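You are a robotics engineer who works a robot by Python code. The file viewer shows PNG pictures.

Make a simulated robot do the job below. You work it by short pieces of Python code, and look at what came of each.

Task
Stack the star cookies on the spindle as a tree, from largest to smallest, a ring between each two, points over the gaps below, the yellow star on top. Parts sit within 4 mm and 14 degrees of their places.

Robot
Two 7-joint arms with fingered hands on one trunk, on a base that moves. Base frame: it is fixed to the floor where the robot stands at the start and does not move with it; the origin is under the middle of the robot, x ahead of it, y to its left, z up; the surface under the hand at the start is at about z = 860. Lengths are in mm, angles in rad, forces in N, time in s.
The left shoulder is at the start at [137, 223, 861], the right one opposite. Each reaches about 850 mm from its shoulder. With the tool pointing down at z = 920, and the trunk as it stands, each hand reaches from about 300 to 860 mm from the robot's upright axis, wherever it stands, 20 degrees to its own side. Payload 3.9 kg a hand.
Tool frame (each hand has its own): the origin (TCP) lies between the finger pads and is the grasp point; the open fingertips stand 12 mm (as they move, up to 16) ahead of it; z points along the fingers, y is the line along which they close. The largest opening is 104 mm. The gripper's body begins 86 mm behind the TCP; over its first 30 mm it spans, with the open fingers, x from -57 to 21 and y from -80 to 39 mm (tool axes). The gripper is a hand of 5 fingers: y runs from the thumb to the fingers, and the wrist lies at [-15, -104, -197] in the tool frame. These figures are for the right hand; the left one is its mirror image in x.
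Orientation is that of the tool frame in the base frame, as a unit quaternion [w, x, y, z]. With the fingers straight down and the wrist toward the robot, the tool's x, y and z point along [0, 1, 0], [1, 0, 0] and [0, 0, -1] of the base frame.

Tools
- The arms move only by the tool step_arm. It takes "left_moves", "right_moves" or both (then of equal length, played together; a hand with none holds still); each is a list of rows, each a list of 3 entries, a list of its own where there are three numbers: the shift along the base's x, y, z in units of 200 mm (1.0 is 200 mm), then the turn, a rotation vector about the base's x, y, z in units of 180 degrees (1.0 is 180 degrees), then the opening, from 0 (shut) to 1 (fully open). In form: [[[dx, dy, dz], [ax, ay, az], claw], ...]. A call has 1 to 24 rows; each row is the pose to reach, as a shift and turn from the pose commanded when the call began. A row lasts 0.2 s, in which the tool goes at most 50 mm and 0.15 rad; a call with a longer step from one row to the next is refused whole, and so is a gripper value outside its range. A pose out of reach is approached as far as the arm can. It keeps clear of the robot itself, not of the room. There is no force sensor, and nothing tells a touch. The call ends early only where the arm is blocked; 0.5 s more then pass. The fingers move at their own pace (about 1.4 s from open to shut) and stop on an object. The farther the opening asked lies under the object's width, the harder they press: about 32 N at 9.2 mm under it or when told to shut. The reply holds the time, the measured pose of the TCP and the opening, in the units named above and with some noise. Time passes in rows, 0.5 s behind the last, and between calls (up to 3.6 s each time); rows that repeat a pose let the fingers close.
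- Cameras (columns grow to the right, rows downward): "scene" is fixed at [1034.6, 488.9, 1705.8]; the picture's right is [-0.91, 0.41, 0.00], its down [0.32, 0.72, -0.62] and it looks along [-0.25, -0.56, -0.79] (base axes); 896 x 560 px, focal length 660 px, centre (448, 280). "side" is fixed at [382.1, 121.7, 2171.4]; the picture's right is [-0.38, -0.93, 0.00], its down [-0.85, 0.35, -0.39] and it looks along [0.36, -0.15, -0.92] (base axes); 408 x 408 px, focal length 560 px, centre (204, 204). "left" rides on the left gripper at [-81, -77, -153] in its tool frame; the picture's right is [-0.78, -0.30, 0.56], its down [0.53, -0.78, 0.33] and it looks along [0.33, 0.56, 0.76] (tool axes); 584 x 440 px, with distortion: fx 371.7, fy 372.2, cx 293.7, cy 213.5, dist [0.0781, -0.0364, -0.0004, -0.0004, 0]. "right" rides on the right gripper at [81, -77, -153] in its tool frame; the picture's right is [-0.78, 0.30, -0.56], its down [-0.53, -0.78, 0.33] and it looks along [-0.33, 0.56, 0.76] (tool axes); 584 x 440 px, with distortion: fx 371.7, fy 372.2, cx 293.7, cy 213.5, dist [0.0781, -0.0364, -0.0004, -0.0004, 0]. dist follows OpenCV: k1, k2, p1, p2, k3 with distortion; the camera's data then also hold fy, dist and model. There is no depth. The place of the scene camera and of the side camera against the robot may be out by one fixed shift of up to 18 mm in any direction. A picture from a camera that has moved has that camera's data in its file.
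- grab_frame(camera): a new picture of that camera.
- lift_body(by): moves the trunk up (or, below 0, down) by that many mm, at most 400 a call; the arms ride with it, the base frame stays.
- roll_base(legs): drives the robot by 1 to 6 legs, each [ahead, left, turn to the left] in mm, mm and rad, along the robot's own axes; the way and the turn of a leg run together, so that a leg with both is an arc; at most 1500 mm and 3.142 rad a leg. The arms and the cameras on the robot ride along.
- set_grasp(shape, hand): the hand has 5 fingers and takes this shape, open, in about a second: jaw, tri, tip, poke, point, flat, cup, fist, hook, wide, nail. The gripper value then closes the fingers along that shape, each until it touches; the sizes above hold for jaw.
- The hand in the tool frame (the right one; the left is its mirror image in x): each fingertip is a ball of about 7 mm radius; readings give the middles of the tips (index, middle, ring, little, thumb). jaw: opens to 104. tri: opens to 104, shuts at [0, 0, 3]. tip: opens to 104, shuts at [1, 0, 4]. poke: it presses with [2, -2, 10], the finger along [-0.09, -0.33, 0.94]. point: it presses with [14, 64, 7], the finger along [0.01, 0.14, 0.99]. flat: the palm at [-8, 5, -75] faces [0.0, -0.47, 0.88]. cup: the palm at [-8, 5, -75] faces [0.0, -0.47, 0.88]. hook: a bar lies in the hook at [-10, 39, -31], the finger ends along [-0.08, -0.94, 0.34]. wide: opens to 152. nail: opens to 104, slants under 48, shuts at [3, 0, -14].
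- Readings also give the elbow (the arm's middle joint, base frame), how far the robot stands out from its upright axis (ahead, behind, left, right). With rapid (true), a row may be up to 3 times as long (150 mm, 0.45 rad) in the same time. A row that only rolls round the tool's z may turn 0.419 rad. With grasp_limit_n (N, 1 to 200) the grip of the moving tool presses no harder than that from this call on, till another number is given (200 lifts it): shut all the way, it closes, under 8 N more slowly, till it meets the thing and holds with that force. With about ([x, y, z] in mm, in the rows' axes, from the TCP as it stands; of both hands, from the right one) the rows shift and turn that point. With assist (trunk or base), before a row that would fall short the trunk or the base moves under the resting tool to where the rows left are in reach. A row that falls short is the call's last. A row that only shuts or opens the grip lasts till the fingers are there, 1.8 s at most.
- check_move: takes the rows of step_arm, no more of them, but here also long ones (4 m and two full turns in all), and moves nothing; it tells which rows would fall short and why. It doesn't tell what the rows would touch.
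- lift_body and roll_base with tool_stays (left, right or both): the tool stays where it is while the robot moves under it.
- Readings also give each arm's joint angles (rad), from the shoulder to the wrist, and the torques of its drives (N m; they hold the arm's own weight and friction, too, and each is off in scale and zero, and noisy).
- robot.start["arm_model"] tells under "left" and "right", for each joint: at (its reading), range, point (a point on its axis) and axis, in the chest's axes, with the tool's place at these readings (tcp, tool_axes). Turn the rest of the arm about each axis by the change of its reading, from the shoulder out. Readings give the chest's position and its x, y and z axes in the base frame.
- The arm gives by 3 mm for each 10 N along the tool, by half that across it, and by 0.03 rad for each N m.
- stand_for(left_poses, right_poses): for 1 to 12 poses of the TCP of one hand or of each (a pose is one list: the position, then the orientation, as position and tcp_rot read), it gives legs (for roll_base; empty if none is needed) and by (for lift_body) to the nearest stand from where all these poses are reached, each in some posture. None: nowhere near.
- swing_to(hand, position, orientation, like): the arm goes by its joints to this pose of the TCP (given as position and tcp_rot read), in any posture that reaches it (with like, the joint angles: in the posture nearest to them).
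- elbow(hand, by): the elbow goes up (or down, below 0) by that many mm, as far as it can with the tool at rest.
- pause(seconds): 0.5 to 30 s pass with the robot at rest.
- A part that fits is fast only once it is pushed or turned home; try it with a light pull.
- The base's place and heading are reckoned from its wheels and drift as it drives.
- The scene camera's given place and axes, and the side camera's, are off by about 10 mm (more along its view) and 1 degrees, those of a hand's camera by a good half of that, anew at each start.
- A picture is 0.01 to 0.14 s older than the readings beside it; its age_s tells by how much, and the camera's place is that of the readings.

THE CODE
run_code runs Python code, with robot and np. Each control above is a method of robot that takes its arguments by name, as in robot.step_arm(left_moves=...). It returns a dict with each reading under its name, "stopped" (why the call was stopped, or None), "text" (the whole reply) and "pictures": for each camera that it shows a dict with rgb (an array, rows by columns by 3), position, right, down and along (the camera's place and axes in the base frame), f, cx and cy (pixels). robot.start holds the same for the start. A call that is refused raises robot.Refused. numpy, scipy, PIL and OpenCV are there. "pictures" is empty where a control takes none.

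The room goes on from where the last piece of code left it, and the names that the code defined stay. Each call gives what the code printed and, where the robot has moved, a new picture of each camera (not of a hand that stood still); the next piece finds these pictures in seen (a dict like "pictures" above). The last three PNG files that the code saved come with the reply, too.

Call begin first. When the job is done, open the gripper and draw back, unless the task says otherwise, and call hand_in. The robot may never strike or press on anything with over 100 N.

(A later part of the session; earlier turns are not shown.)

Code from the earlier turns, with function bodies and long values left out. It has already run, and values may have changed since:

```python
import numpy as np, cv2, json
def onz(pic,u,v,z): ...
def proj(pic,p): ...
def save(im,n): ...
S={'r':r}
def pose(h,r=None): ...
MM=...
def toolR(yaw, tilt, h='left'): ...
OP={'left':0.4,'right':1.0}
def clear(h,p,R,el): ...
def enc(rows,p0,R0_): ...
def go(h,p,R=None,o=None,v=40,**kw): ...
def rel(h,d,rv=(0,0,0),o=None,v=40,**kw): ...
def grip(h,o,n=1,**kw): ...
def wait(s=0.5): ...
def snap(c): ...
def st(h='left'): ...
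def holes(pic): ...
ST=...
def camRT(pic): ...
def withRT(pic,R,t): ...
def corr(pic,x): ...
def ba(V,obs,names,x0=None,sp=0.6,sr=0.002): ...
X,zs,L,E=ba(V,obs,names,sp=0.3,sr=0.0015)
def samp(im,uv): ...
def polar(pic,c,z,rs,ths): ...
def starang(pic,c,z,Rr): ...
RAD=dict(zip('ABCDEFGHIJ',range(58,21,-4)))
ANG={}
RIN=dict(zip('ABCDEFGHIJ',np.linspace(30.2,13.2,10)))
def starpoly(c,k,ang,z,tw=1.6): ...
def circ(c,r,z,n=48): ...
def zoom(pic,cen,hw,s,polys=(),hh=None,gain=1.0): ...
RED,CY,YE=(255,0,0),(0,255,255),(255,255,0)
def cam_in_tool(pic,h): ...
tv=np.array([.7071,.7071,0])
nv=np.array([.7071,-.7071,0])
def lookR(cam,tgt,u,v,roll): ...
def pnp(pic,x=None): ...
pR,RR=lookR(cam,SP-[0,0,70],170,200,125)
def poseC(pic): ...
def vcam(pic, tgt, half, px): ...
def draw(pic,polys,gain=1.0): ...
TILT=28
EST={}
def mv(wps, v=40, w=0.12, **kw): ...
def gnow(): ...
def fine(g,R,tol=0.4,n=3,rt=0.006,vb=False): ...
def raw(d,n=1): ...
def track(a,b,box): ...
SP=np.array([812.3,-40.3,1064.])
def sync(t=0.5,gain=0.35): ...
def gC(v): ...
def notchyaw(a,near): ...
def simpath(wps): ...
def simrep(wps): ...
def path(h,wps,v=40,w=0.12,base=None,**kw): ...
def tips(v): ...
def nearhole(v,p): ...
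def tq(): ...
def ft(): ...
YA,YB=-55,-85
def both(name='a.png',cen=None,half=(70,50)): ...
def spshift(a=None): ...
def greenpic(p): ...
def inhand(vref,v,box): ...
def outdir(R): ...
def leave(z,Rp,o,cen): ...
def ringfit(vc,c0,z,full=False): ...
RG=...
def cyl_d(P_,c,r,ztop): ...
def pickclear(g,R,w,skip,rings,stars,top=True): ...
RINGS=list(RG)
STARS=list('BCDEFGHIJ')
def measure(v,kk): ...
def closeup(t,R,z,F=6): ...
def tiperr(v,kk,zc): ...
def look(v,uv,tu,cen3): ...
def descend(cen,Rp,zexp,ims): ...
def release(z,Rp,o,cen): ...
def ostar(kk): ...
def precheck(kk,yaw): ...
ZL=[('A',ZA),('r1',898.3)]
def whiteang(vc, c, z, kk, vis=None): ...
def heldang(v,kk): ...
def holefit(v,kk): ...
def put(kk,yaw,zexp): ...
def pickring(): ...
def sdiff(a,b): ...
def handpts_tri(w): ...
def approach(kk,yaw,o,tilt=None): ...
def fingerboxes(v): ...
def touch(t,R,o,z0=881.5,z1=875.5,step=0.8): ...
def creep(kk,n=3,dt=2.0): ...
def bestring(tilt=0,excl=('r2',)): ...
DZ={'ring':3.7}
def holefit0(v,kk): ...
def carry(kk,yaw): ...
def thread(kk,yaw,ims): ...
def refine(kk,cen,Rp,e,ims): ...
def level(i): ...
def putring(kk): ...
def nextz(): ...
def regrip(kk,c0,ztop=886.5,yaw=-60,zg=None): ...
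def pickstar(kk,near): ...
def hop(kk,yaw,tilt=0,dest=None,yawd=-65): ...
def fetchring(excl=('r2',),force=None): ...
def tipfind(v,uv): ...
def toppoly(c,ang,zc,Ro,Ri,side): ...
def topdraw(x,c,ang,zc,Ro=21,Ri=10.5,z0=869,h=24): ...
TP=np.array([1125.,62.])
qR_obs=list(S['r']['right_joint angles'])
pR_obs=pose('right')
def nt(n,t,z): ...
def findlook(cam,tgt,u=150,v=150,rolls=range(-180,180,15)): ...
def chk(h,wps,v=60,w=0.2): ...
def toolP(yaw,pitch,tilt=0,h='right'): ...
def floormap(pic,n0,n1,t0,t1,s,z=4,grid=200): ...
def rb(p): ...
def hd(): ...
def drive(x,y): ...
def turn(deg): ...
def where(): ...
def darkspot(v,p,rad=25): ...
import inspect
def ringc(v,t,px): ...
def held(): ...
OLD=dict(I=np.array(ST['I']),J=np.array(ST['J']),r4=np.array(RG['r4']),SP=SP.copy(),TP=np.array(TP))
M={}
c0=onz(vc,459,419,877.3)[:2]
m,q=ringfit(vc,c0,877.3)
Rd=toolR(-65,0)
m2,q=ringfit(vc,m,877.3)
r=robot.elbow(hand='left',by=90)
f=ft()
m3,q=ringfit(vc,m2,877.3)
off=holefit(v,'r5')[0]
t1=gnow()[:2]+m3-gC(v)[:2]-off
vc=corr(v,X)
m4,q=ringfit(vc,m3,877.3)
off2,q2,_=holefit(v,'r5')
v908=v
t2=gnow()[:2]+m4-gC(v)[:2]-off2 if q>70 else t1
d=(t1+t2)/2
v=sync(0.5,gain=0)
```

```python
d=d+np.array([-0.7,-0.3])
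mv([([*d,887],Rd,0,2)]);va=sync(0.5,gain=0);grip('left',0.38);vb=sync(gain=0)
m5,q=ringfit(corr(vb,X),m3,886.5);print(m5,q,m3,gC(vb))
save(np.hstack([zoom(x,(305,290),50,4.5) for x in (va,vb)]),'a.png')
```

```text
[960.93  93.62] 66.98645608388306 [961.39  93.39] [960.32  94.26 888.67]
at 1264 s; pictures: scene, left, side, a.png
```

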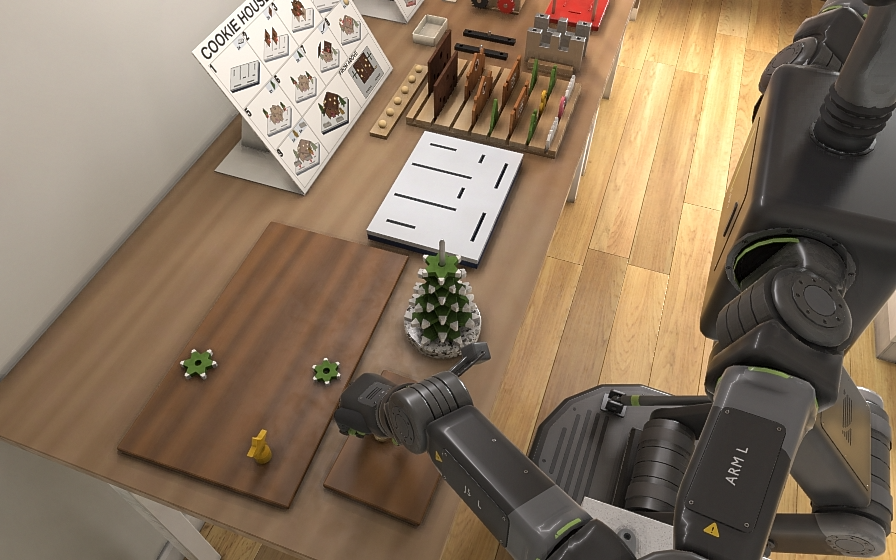

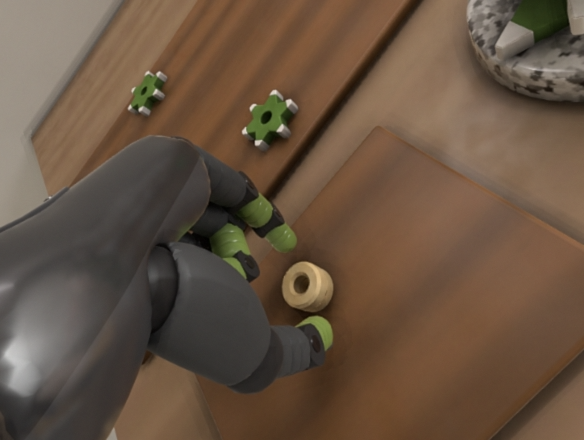

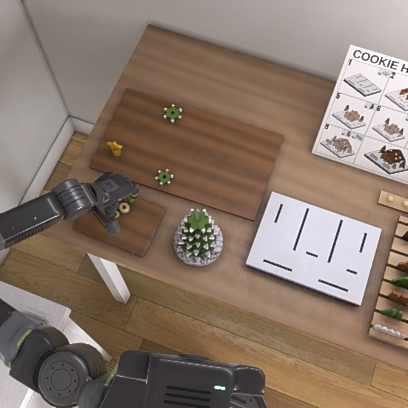

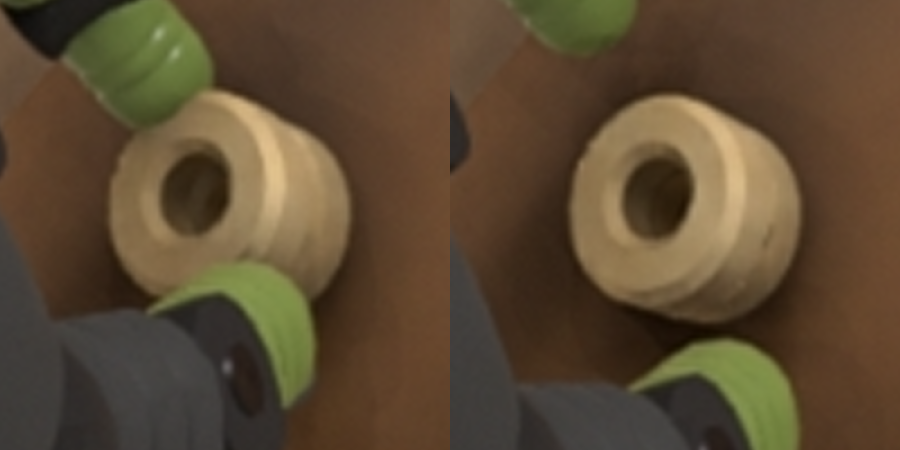

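```python
RG['r4']=tuple(0.5*(m3+m5));RG['r5']=tuple(m5)
mv([([*d,905],Rd,0.38,6),([*(d+[20,0]),1000],Rd,0.38,25)]);v=sync()
print(pR,pR@nv,pR@tv,RR,pR_obs,qR_obs)
print(pose('right'),OP)
wp=pR+[0,0,120]-40*tv
print(chk('right',[(wp+[0,0,80],RR,OP['right']),(wp,RR,OP['right']),(pR,RR,OP['right'])]))
print(S['r']['right_joint angles'], MM['right']['rg'])
```

```text
[ 645.6  -108.89 1093.32] 533.4988692572839 379.5070290810421 [[ 0.38 -0.16  0.91]
 [-0.76  0.51  0.41]
 [-0.53 -0.85  0.07]] (array([ 645.8, -111.2, 1092.3]), array([[ 0.38, -0.16,  0.91],
       [-0.76,  0.51,  0.41],
       [-0.53, -0.84,  0.07]])) [2.044, 0.984, -1.958, 2.246, -0.574, 0.485, -0.332]
(array([ 255.6, -446.1, 1315.9]), array([[ 1.  ,  0.06,  0.02],
       [ 0.07, -0.94, -0.34],
       [-0.  ,  0.34, -0.94]])) {'left': 0.38, 'right': 1.0}
every row is in reach
[0.646, 2.182, 0.031, 1.888, -1.609, 1.375, -2.244] [[-1.15  2.97]
 [-0.4   2.57]
 [-2.57  2.57]
 [ 0.03  2.51]
 [-2.86  2.86]
 [-2.01  2.01]
 [-3.    3.  ]]
at 1266 s; pictures: scene, left, side
```

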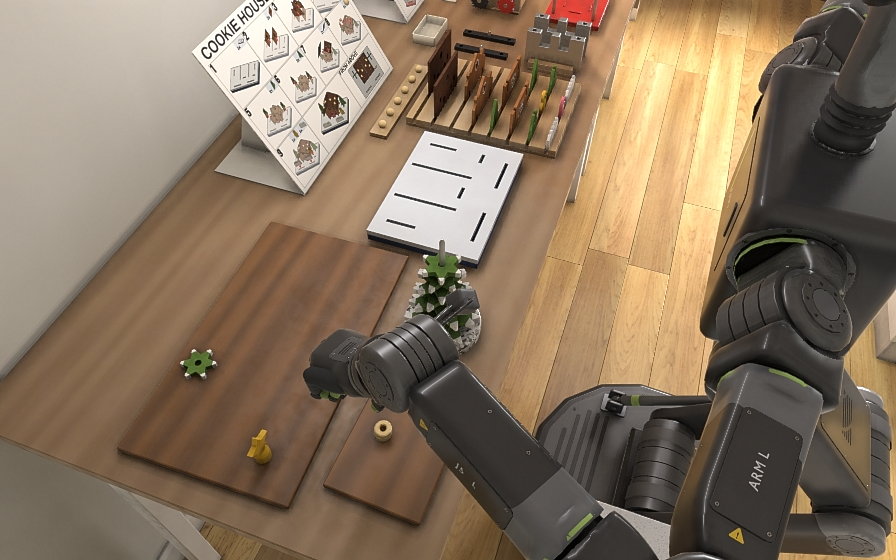

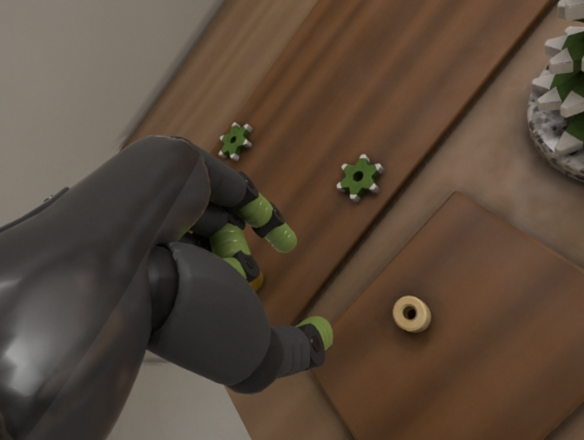

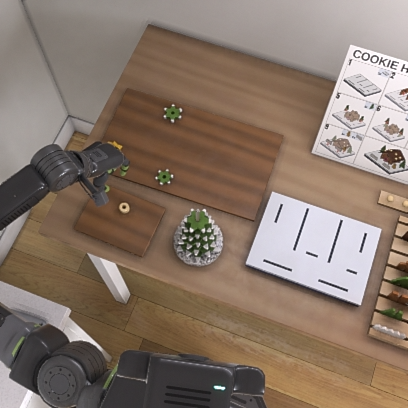

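```python
dS=np.array([-3.5,-3.0,0])
pR=pR+dS
wp2=pR+[0,0,200]-140*tv
r=path('right',[(wp2,RR,1.0)],v=35,w=0.1);where();print(S['r']['right_joint angles'])
```

```text
right_position 534 233 1294.2;  right_elbow 223 -89 1364.2;  left_position 627 761 1004.8;  left_elbow 261 936 1180.3;  chest position 161 394 1163.9;[-279.0, 112.0] [489.0, 380.0, 614.0, 559.0] [ 2.05  1.48 -1.9   1.96  1.53 -1.01  0.18]
[-0.026, 2.217, 0.356, 1.899, 0.173, 1.18, -0.712]
at 1273 s; pictures: scene, right, side
```

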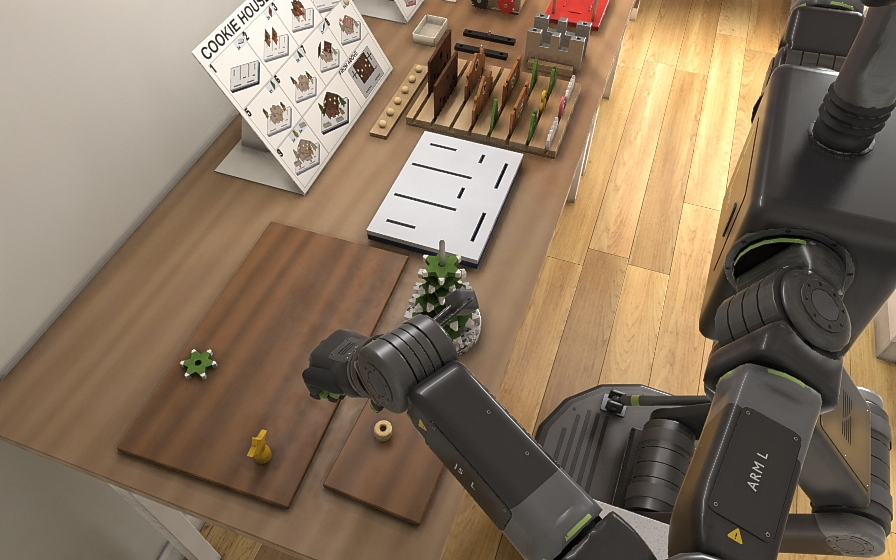

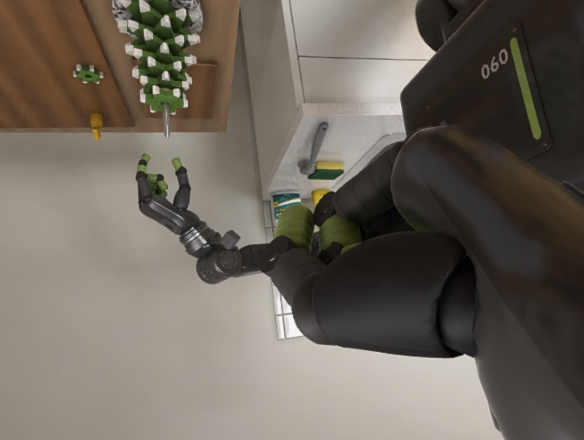

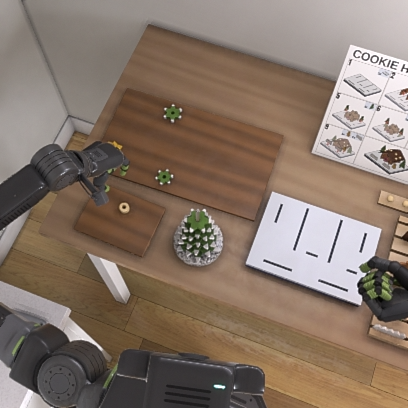

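```python
wp=pR+[0,0,120]-40*tv
print(chk('right',[(wp,RR,1.0),(pR,RR,1.0)]))
r=path('right',[(wp,RR,1.0)],v=25,w=0.1);where();print(S['r']['right_joint angles'])
r=path('right',[(pR,RR,1.0)],v=15,w=0.1);where();print(S['r']['right_joint angles'])
wait(0.5);a=snap('right')
A=draw(vcam(a,SP+dS-[0,0,30],(70,60),6),[],1.3);save(A,'a.png')
```

```text
every row is in reach
  right_position 533 335 1211.9;  right_elbow 283 -65 1375.8;  left_position 627 761 1004.6;  left_elbow 261 938 1178.1;  chest position 161 394 1164.1;[-279.0, 112.0] [489.0, 379.0, 614.0, 533.0] [ 2.05  1.48 -1.9   1.96  1.53 -1.01  0.18]
[-0.293, 2.325, 0.527, 2.152, 0.281, 0.742, -0.892]
  right_position 534 378 1095.6;  right_elbow 369 -63 1325.1;  left_position 629 761 1004.2;  left_elbow 261 938 1178.1;  chest position 160 394 1164.6;[-279.0, 112.0] [490.0, 379.0, 614.0, 523.0] [ 2.05  1.48 -1.9   1.96  1.53 -1.01  0.18]
[-0.73, 2.347, 0.681, 2.265, 0.288, 0.384, -1.154]
at 1278 s; pictures: scene, right, side, a.png
```

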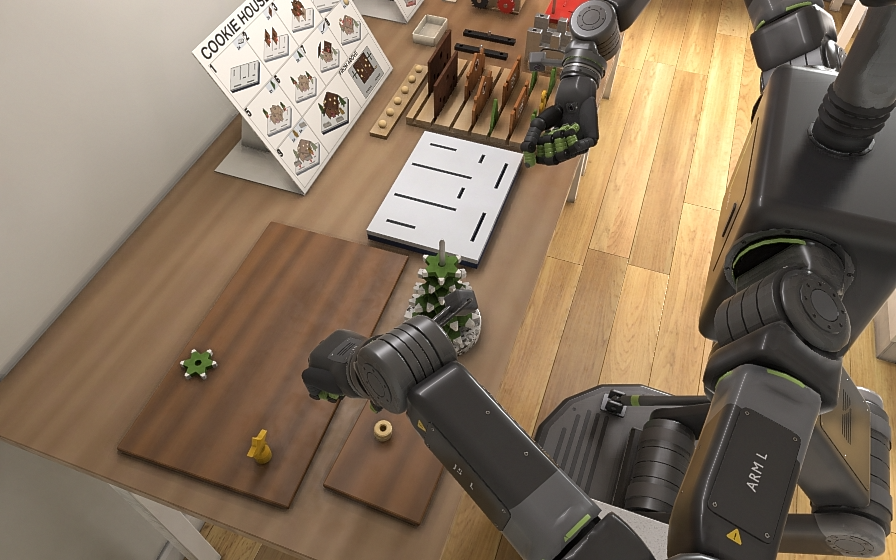

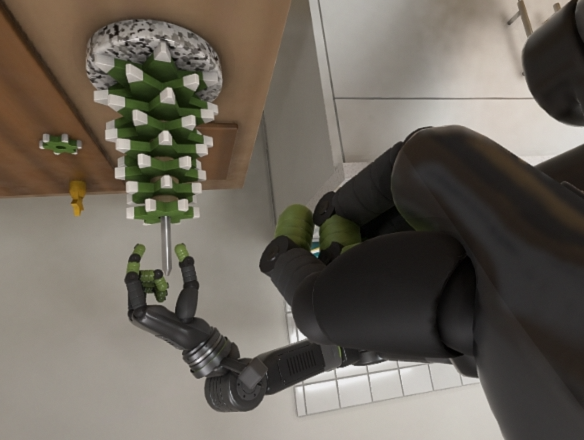

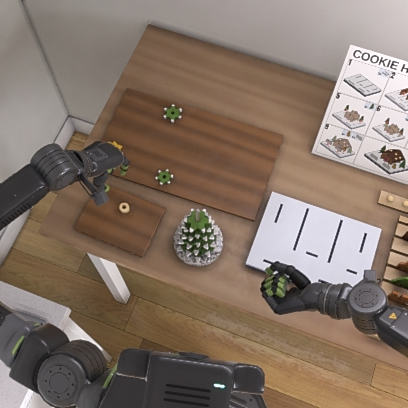

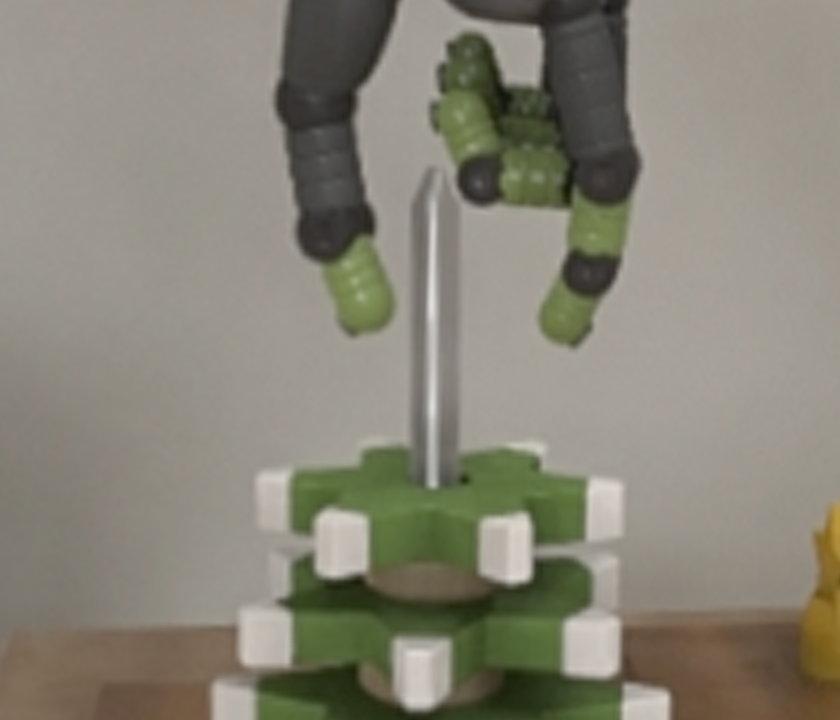

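```python
SP=OLD['SP']+dS
Rp=toolR(YA,TILT);g=gnow()
dv=g[:2]-SP[:2];mid=SP[:2]+dv/np.linalg.norm(dv)*160
mv([([*mid,1100],toolR(-60,17),0.38),([*SP[:2],1100],Rp,0.38,18),([*SP[:2],1086],Rp,0.38,8)],v=22,w=0.08);v=sync(0.5,0.5);where()
vc=corr(v,X);u=proj(vc,[*SP[:2],1063.3]);tu,b=tipfind(v,u);print(u,tu,b,onz(vc,*tu,1063.3)-OLD['SP'],gC(v),gnow())
vS1=v
save(zoom(vc,u,60,6,[(np.array([*SP[:2],1063.3]),RED),(circ(SP,5,1014),CY)],gain=1.3),'a.png')
```

```text
right_position 534 378 1096.0;  right_elbow 368 -65 1323.5;  left_position 602 544 1088.0;  left_elbow 336 907 1229.7;  chest position 162 393 1165.8;[-279.0, 112.0] [473.0, 379.0, 590.0, 524.0] [ 2.14  1.19 -1.84  2.17  1.62 -0.89  1.06]
[304.13 296.68] [300.16 297.71] 161.0278680121353 [-1.49 -1.87 -0.7 ] [ 808.69  -42.79 1085.72] [ 808.94  -43.45 1085.86]
at 1283 s; pictures: scene, left, side, a.png
```

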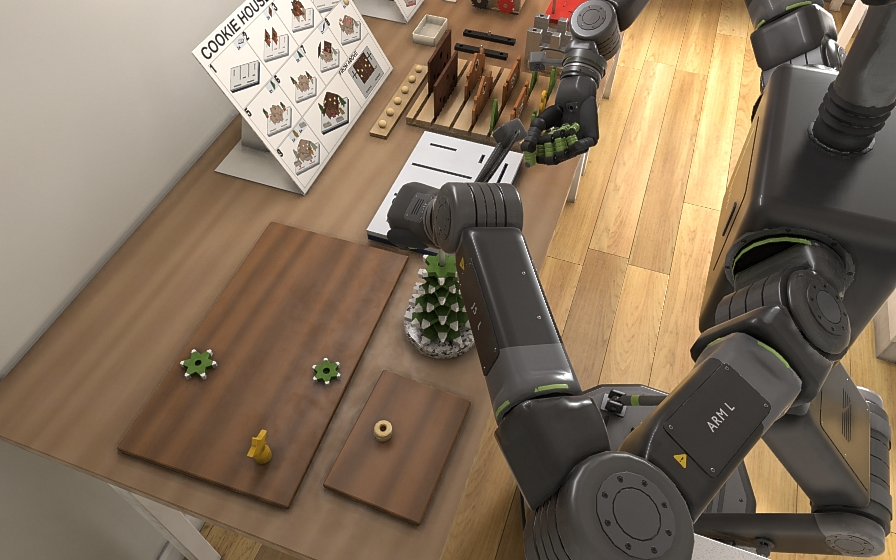

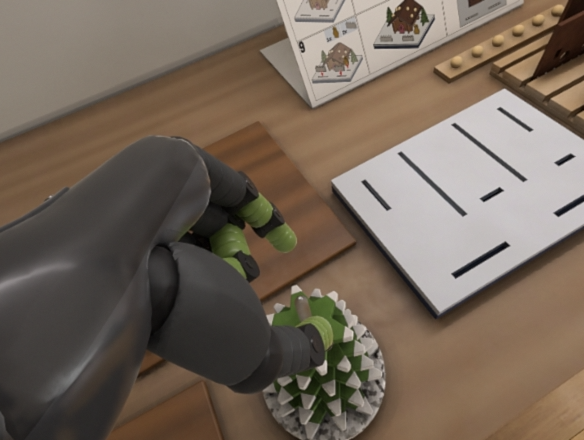

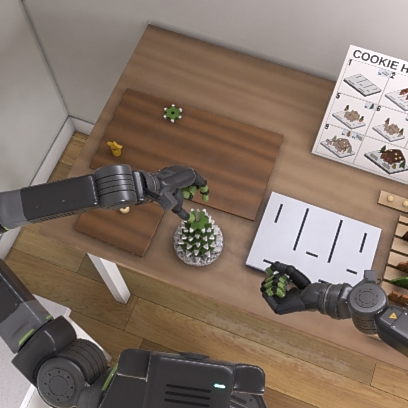

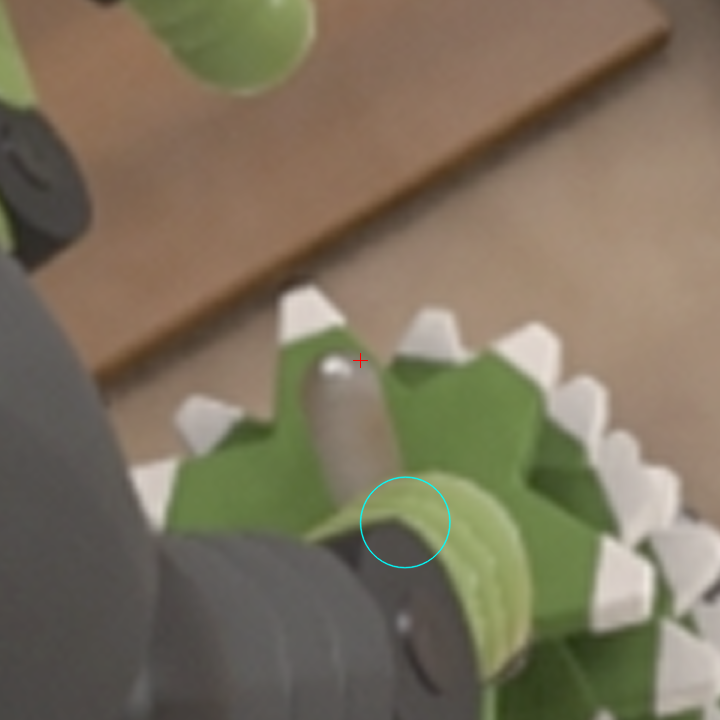

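```python
print(RIN, globals().get('ROUT'), globals().get('RO')); print(ZL)
res=[]
for dd_,zz in ((-45,1095),(-40,1075)):
    mv([([*(SP[:2]-dd_*-outdir(Rp)[:2]*-1),zz],Rp,0.38,12)]) if False else None
od=outdir(Rp);print(od)
mv([([*(SP[:2]+od[:2]*50),1090],Rp,0.38,12)]);v=sync();vc=corr(v,X)
u=proj(vc,[*(OLD['SP'][:2]+[-1.5,-1.9]),1063.3]);tu,b=tipfind(v,u);print(u,tu,b,onz(vc,*tu,1063.3)-OLD['SP'])
vS2=v
save(zoom(vc,[*SP[:2],1020],75,5,[(np.array([*(OLD['SP'][:2]+[-1.5,-1.9]),1063.3]),RED),(circ(OLD['SP'][:2]+[-1.5,-1.9],5,1014),CY)],gain=1.3),'a.png')
```

```text
{'A': np.float64(30.2), 'B': np.float64(28.31111111111111), 'C': np.float64(26.42222222222222), 'D': np.float64(24.53333333333333), 'E': np.float64(22.644444444444446), 'F': np.float64(20.755555555555553), 'G': np.float64(18.866666666666667), 'H': np.float64(16.977777777777778), 'I': np.float64(15.088888888888889), 'J': np.float64(13.2)} None None
[('A', 888.7), ('r1', 898.3), ('B', 907.3), ('r3', 914.8), ('C', 923.35), ('r7', 933.6), ('D', 943.3000000000001), ('r8', 951.6), ('E', 959.3000000000001), ('r6', 969.6), ('F', 980.3000000000001), ('r9', 987.6), ('G', 995.3000000000001), ('r2', 1005.6), ('H', 1013.3000000000001)]
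[0.82 0.57 0.  ]
[382.92 272.44] [385.08 271.82] 176.52028881003184 [-2.62 -2.58 -0.7 ]
at 1285 s; pictures: scene, left, side, a.png
```

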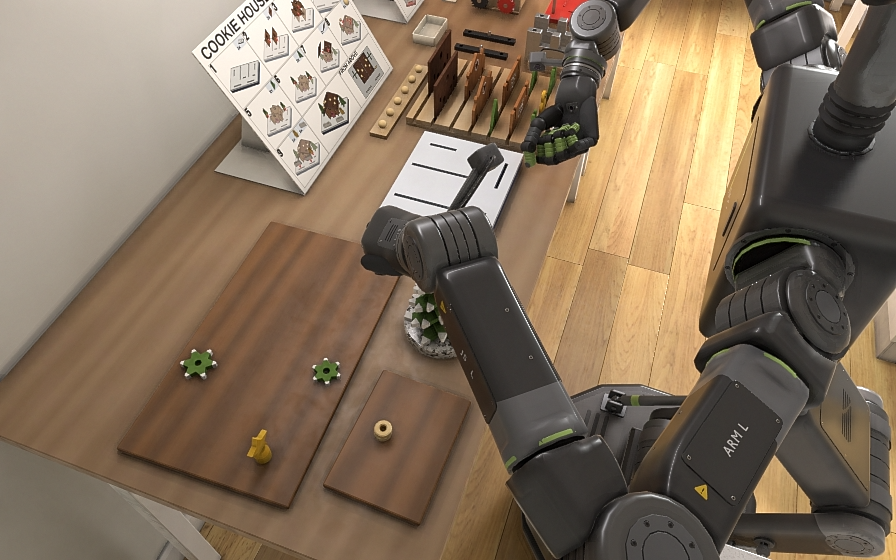

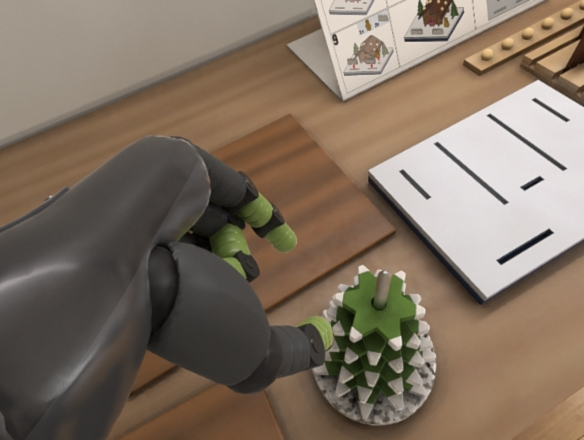

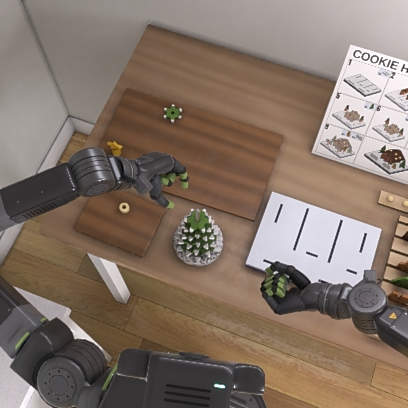

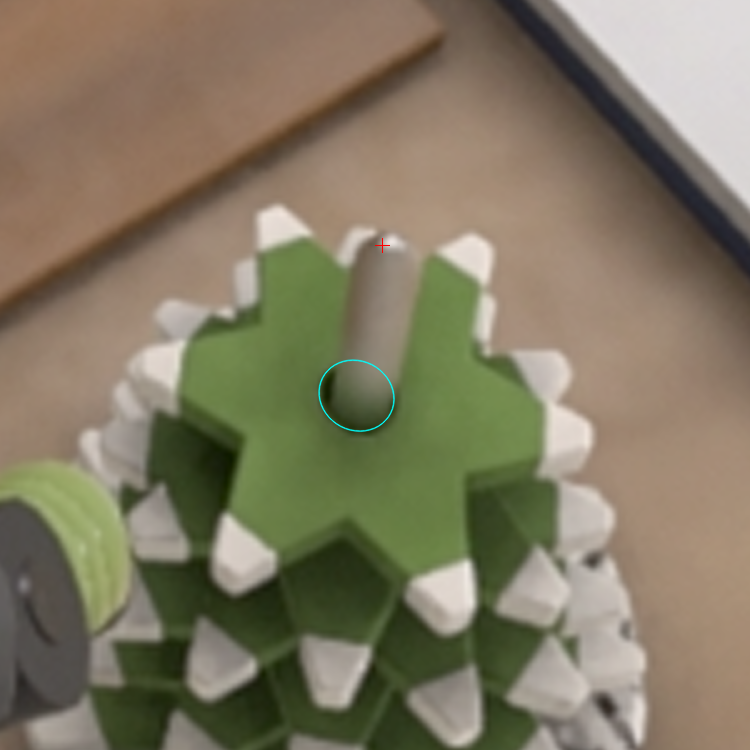

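```python
SP=OLD['SP']+[-2.0,-2.2,0]
c_=onz(vc,*(proj(vc,[*(OLD['SP'][:2]+dS[:2]),1020])+(np.array([358,395])-375)/5),1013.5);print(c_)
print('H',whiteang(vc,c_[:2],1013.5,'H'),starang(vc,c_[:2],1013.5,RAD['H']),'expected',(YB+30.5)%60, RAD)
ST['I']=list(OLD['I']+[-5,-5.5]);ST['J']=list(OLD['J']+[-3.5,-4.3]);TP=OLD['TP']+[-3,-5]
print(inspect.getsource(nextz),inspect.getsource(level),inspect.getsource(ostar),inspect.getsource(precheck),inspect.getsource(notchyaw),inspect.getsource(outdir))
print(nextz(),level(15),STARS,RINGS)
```

```text
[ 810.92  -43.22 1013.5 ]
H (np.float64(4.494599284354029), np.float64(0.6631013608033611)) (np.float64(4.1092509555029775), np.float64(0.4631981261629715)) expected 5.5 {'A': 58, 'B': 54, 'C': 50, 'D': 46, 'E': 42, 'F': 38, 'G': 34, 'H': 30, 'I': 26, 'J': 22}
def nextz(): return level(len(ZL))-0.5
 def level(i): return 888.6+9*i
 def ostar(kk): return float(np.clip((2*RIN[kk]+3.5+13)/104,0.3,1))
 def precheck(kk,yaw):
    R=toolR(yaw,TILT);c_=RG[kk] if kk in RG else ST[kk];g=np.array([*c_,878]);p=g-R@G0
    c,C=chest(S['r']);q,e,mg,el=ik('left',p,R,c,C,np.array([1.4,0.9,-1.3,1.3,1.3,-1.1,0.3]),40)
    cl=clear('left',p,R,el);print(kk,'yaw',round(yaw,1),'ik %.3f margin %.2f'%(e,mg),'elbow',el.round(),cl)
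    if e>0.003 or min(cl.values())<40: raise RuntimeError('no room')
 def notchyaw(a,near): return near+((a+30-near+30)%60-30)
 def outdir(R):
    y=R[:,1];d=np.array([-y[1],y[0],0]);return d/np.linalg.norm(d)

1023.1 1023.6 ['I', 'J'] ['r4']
at 1285 s; pictures: none, as the robot has not moved
```

```python
g=gnow();c5=np.array(RG['r5'])
mv([([*(g[:2]+od[:2]*70),1085],Rp,0.34),([*c5,1000],toolR(-60,TILT),0.34),([*c5,930],toolR(-60,TILT),0.34,20)],v=25,w=0.1);sync()
regrip('r5',c5,zg=883.5);where()
```

```text
regrip aim [-0.54 -1.05 -0.97 -0.47]
  lateral -0.37
  hold [299.43 282.88] w 19.6 gap 32.9
  hold [299.95 282.93] w 19.0 gap 33.9
  hold [299.95 282.98] w 19.0 gap 33.9
  right_position 534 378 1094.9;  right_elbow 368 -65 1323.5;  left_position 613 748 893.5;  left_elbow 257 933 1158.7;  chest position 160 393 1167.2;[-280.0, 111.0] [484.0, 379.0, 608.0, 523.0] [ 1.64  1.49 -1.92  1.74  2.16 -0.64 -0.22]
at 1306 s; pictures: scene, left, side, b.png
```

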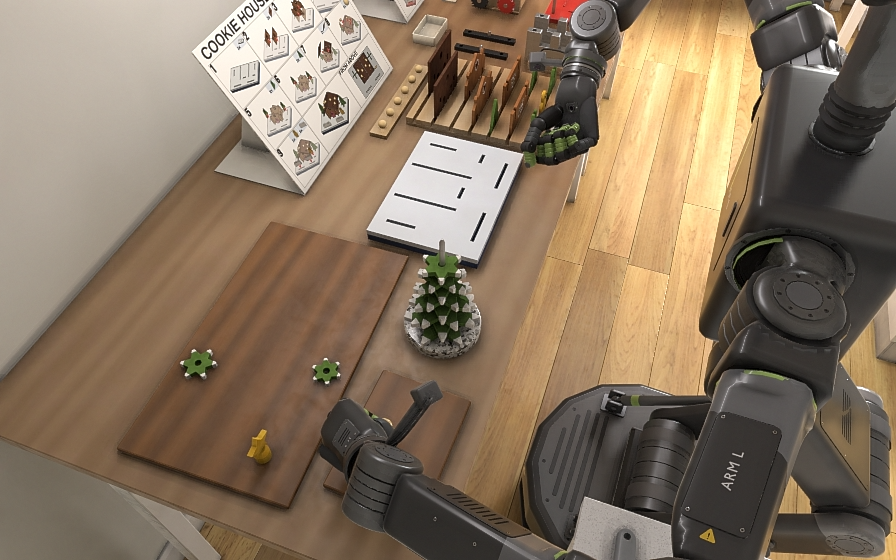

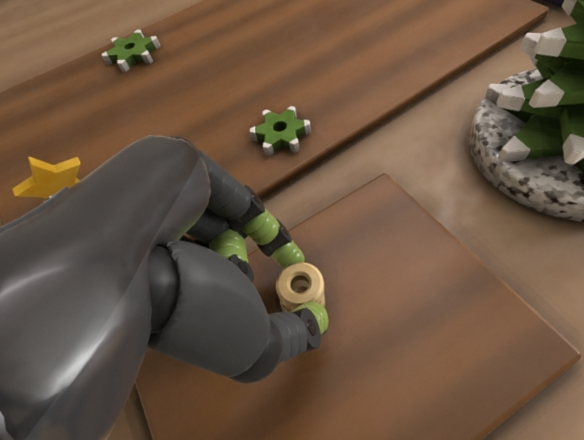

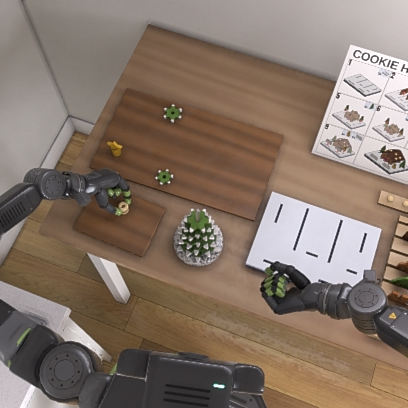

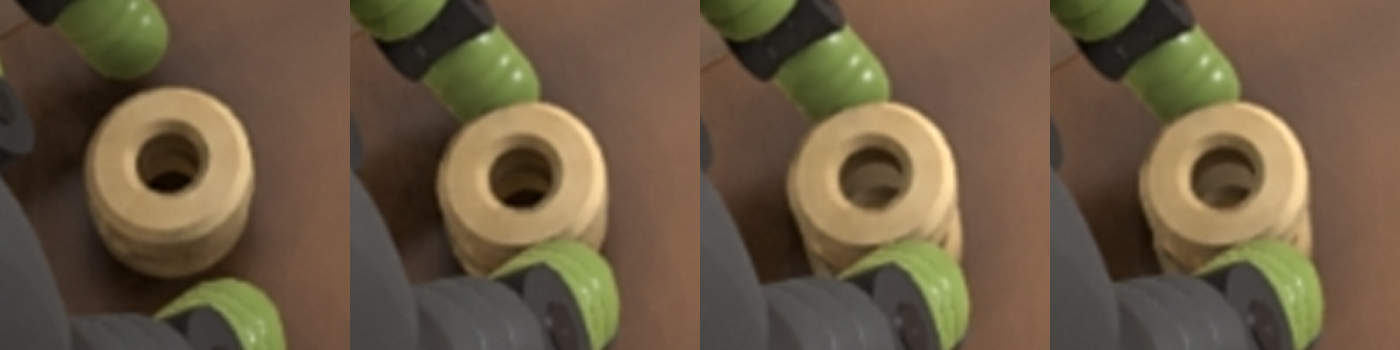

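```python
putring('r5');where();print(ZL[-2:])
```

```text
held [-0.31  0.15] q 0.88 [299.65 280.79] 16.0
  hole off [-0.18  0.73] q 0.79 tip-hole [ 0.49 -0.26] bright 167
  right_position 533 378 1095.3;  right_elbow 373 -64 1324.0;  left_position 615 605 1088.9;  left_elbow 307 926 1198.1;  chest position 160 393 1172.9;[-288.0, 104.0] [484.0, 375.0, 604.0, 524.0] [ 1.9   1.32 -1.61  2.08  1.7  -0.96  0.8 ]
[('H', 1013.3000000000001), ('r5', 1023.6)]
at 1323 s; pictures: scene, left, side, put_ring.png
```

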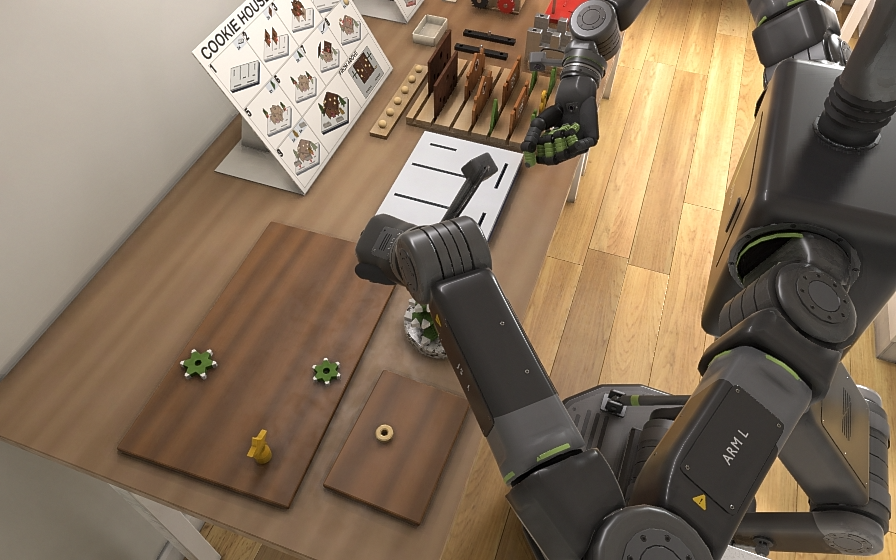

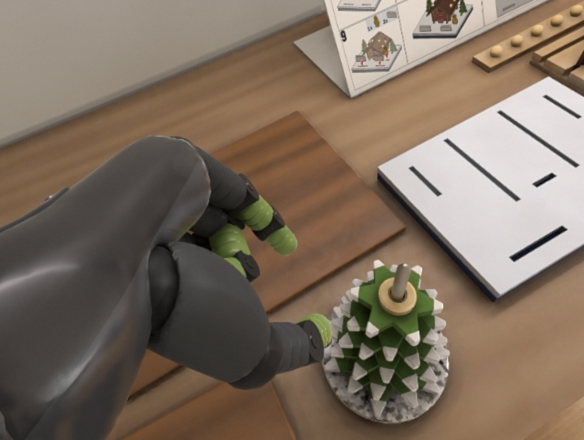

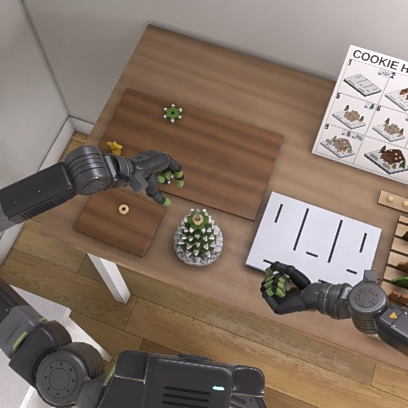

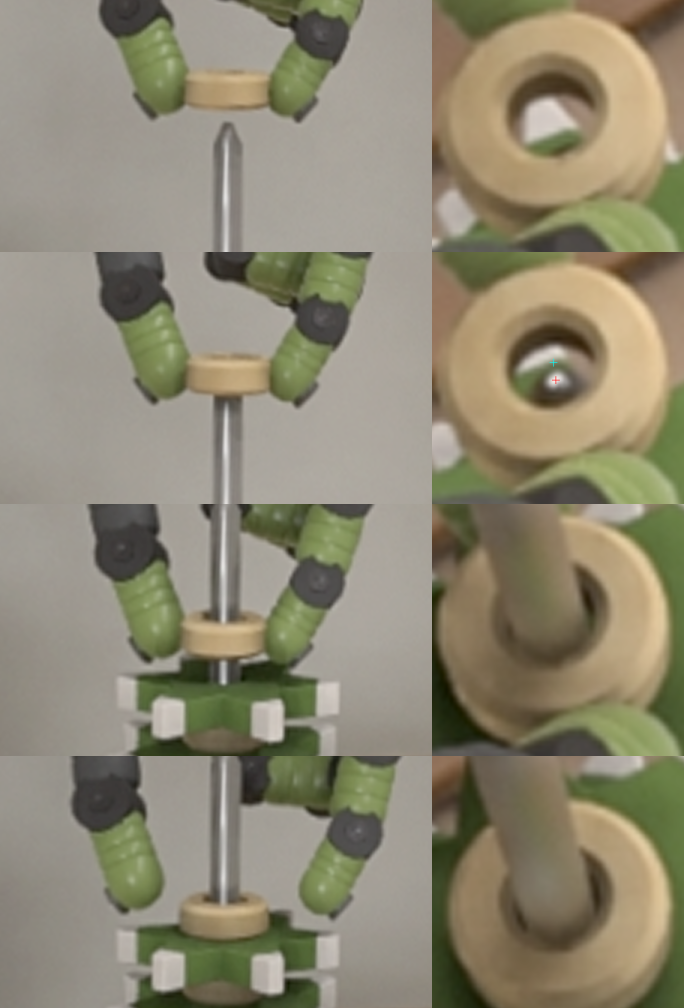

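```python
ANG['I']-=0.4;ANG['J']-=0.4
g=gnow();mv([([g[0]+60,g[1]+30,1075],EST['left'][1],0.34)],v=25)
a=pickstar('I',5);where()
```

```text
I yaw 4.8 ik 0.000 margin 0.87 elbow [ 886.  228. 1078.] {'fore': 160, 'wrist': 196, 'cam': 223, 'hand': 278}
I aim [ 1.54 -0.62] [3.25 0.54] elbow [898.2, 225.4, 1143.0]
  z 880.8 stated 881.3 dtq [ 0.26 -0.14 -0.07] index [-0.02 -0.01] thumb [-0.26 -0.12]
  z 880.0 stated 879.6 dtq [ 0.34 -0.23 -0.03] index [-0.06 -0.  ] thumb [-0.65 -0.21]
  z 879.2 stated 878.5 dtq [ 0.97  0.68 -0.01] index [-0.03 -0.01] thumb [-0.69 -0.22]
  hold [299.31 285.34] w 29.9 gap 44.0
  hold [298.91 284.72] w 30.3 gap 44.0
  hold [298.31 284.67] w 30.4 gap 44.9
  hold [298.34 284.66] w 30.4 gap 44.9
  hold [298.31 284.66] w 30.4 gap 44.9
  hold [298.32 284.69] w 30.4 gap 44.9
in hand -2.0 0.86
  right_position 534 376 1095.1;  right_elbow 370 -61 1324.7;  left_position 910 742 888.9;  left_elbow 473 796 1139.9;  chest position 161 392 1174.0;[-288.0, 104.0] [751.0, 373.0, 479.0, 525.0] [ 1.5   0.67 -1.79  0.94  1.01 -0.72  1.7 ]
at 1353 s; pictures: scene, left, side, b.png
```

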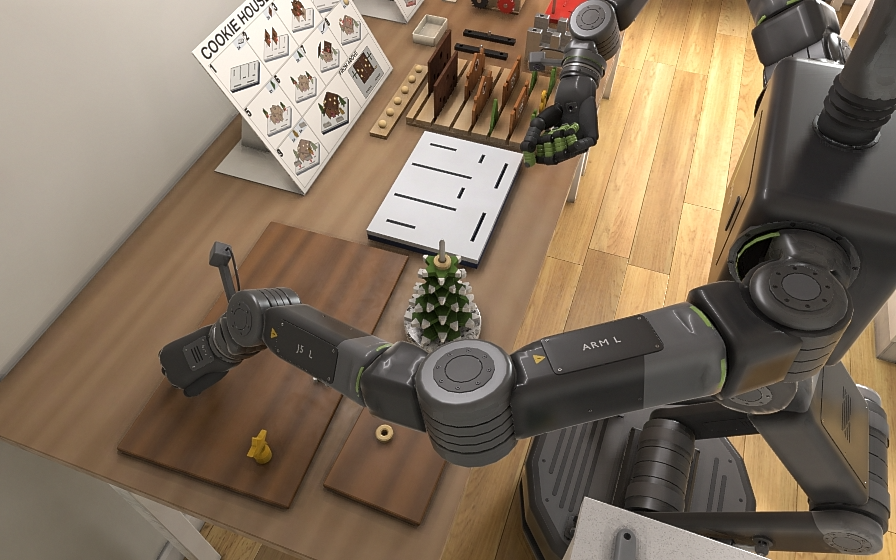

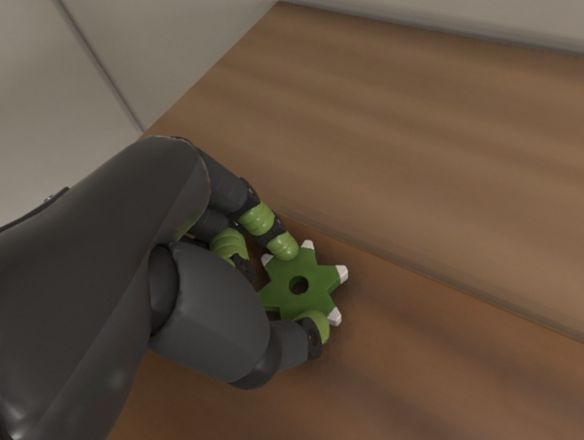

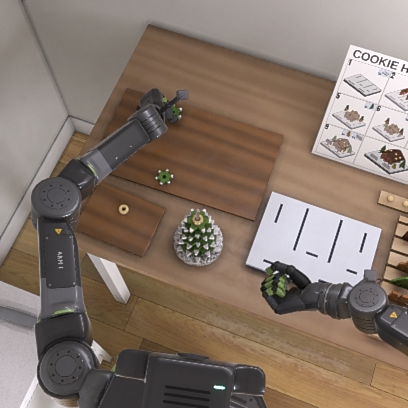

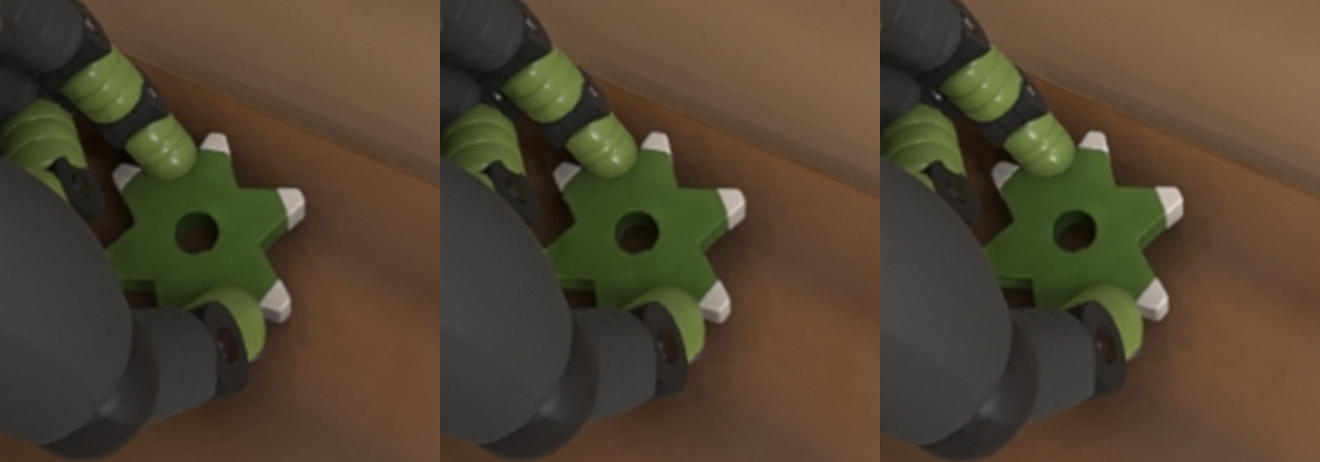

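```python
put('I',YA-a,nextz());where();print(ZL[-2:])
```

```text
held [0.89 0.27] q 0.86 [298.41 284.24] 30.4
  hole off [1.   0.12] q 0.90 tip-hole [ 0.74 -0.74] bright 158
  z 1033.6 stated [ 809.5  -43.4 1031.8] dtq [0.15 0.08 0.06]
  z 1032.6 stated [ 809.3  -43.  1031.9] dtq [-0.24  0.3  -0.09]
  z 1031.6 stated [ 810.3  -42.9 1031.1] dtq [0.88 0.97 0.13]
  z 1030.6 stated [ 810.1  -42.6 1030.9] dtq [1.5  0.68 0.3 ]
I seated at 1030.6 width 31.1
  right_position 533 378 1095.7;  right_elbow 372 -64 1325.6;  left_position 613 605 1093.4;  left_elbow 303 923 1199.7;  chest position 159 394 1176.6;[-288.0, 104.0] [482.0, 373.0, 605.0, 524.0] [ 1.88  1.33 -1.58  2.1   1.66 -0.98  0.86]
[('r5', 1023.6), ('I', 1031.3)]
at 1374 s; pictures: scene, left, side, put_star.png
```

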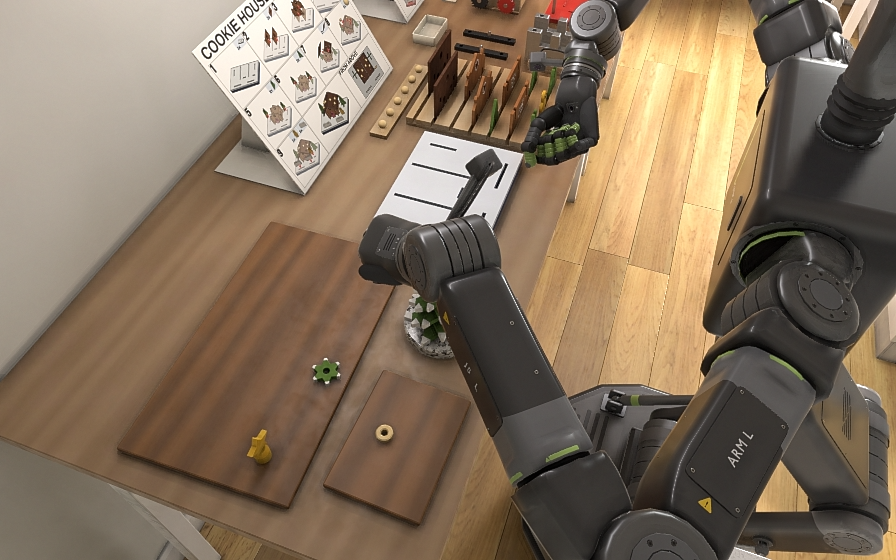

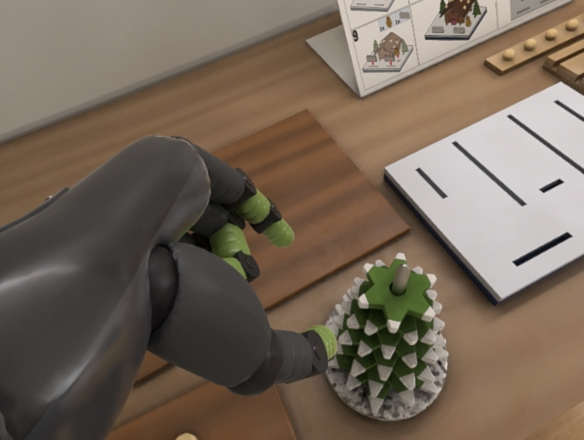

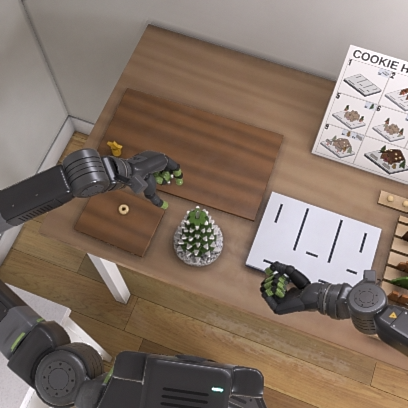

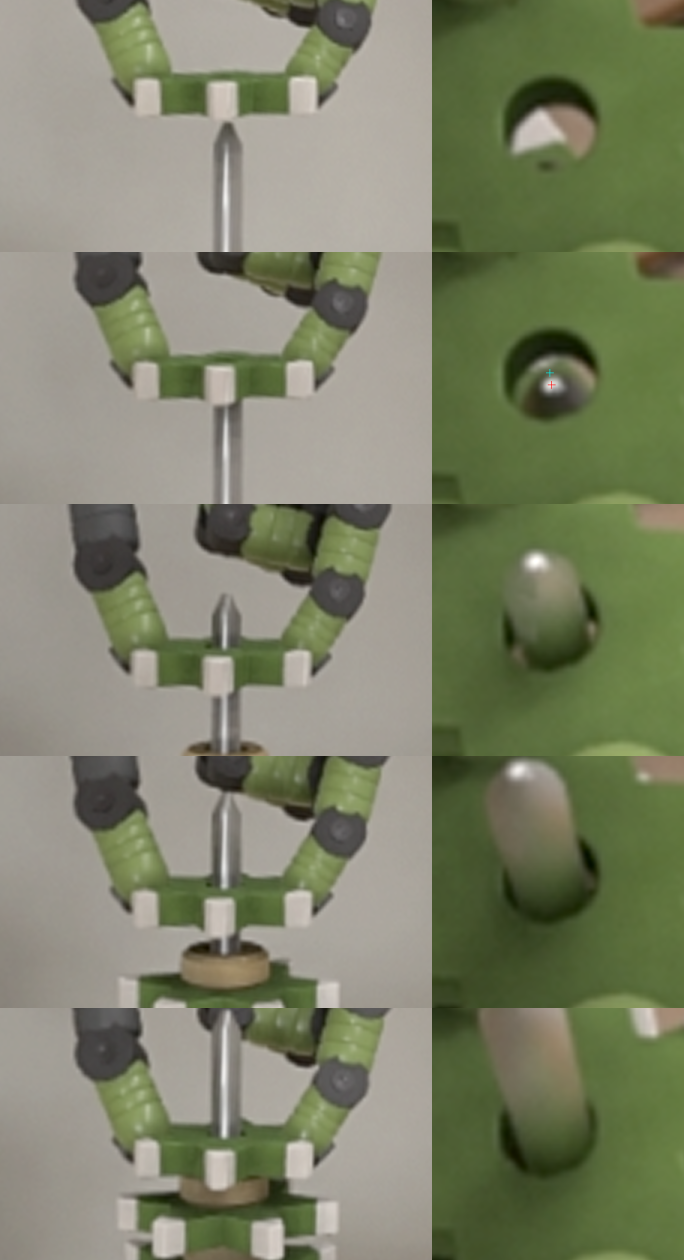

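```python
v=sync();vc=corr(v,X)
print('I',whiteang(vc,SP[:2],1031.5,'I'),starang(vc,SP[:2],1031.5,RAD['I']))
g=gnow();cJ=np.array(ST['J'])
mv([([g[0]+50,g[1]+20,1085],toolR(-62,18),0.34),([*cJ,1000],toolR(-74,0),0.34),([*cJ,915],toolR(-74,0),0.34,20)],v=25,w=0.1);v=sync();vc=corr(v,X)
m=measure(v,'J');print('J',m-cJ,whiteang(vc,m,zs,'J'),ANG['J']);ST['J']=list(m);mJ=gnow()[:2]+m-gC(v)[:2];print(mJ)
c4=np.array(RG['r4'])
mv([([*cJ,940],toolR(-74,0),0.34),([*c4,940],toolR(-65,0),0.34)],v=25);v=sync();m,q=ringfit(corr(v,X),c4,877.3);print('r4',m-c4,q);RG['r4']=tuple(m)
```

```text
I (np.float64(35.38909187451159), np.float64(0.6223505715584481)) (np.float64(35.95022410730988), np.float64(0.41540309243663426))
J [1.86 0.21] (np.float64(14.349127168478278), np.float64(0.8199809335327932)) 15.280659931567314
[1002.09  -30.29]
r4 [-1.79  2.22] 94.0545730235965
at 1381 s; pictures: scene, left, side
```

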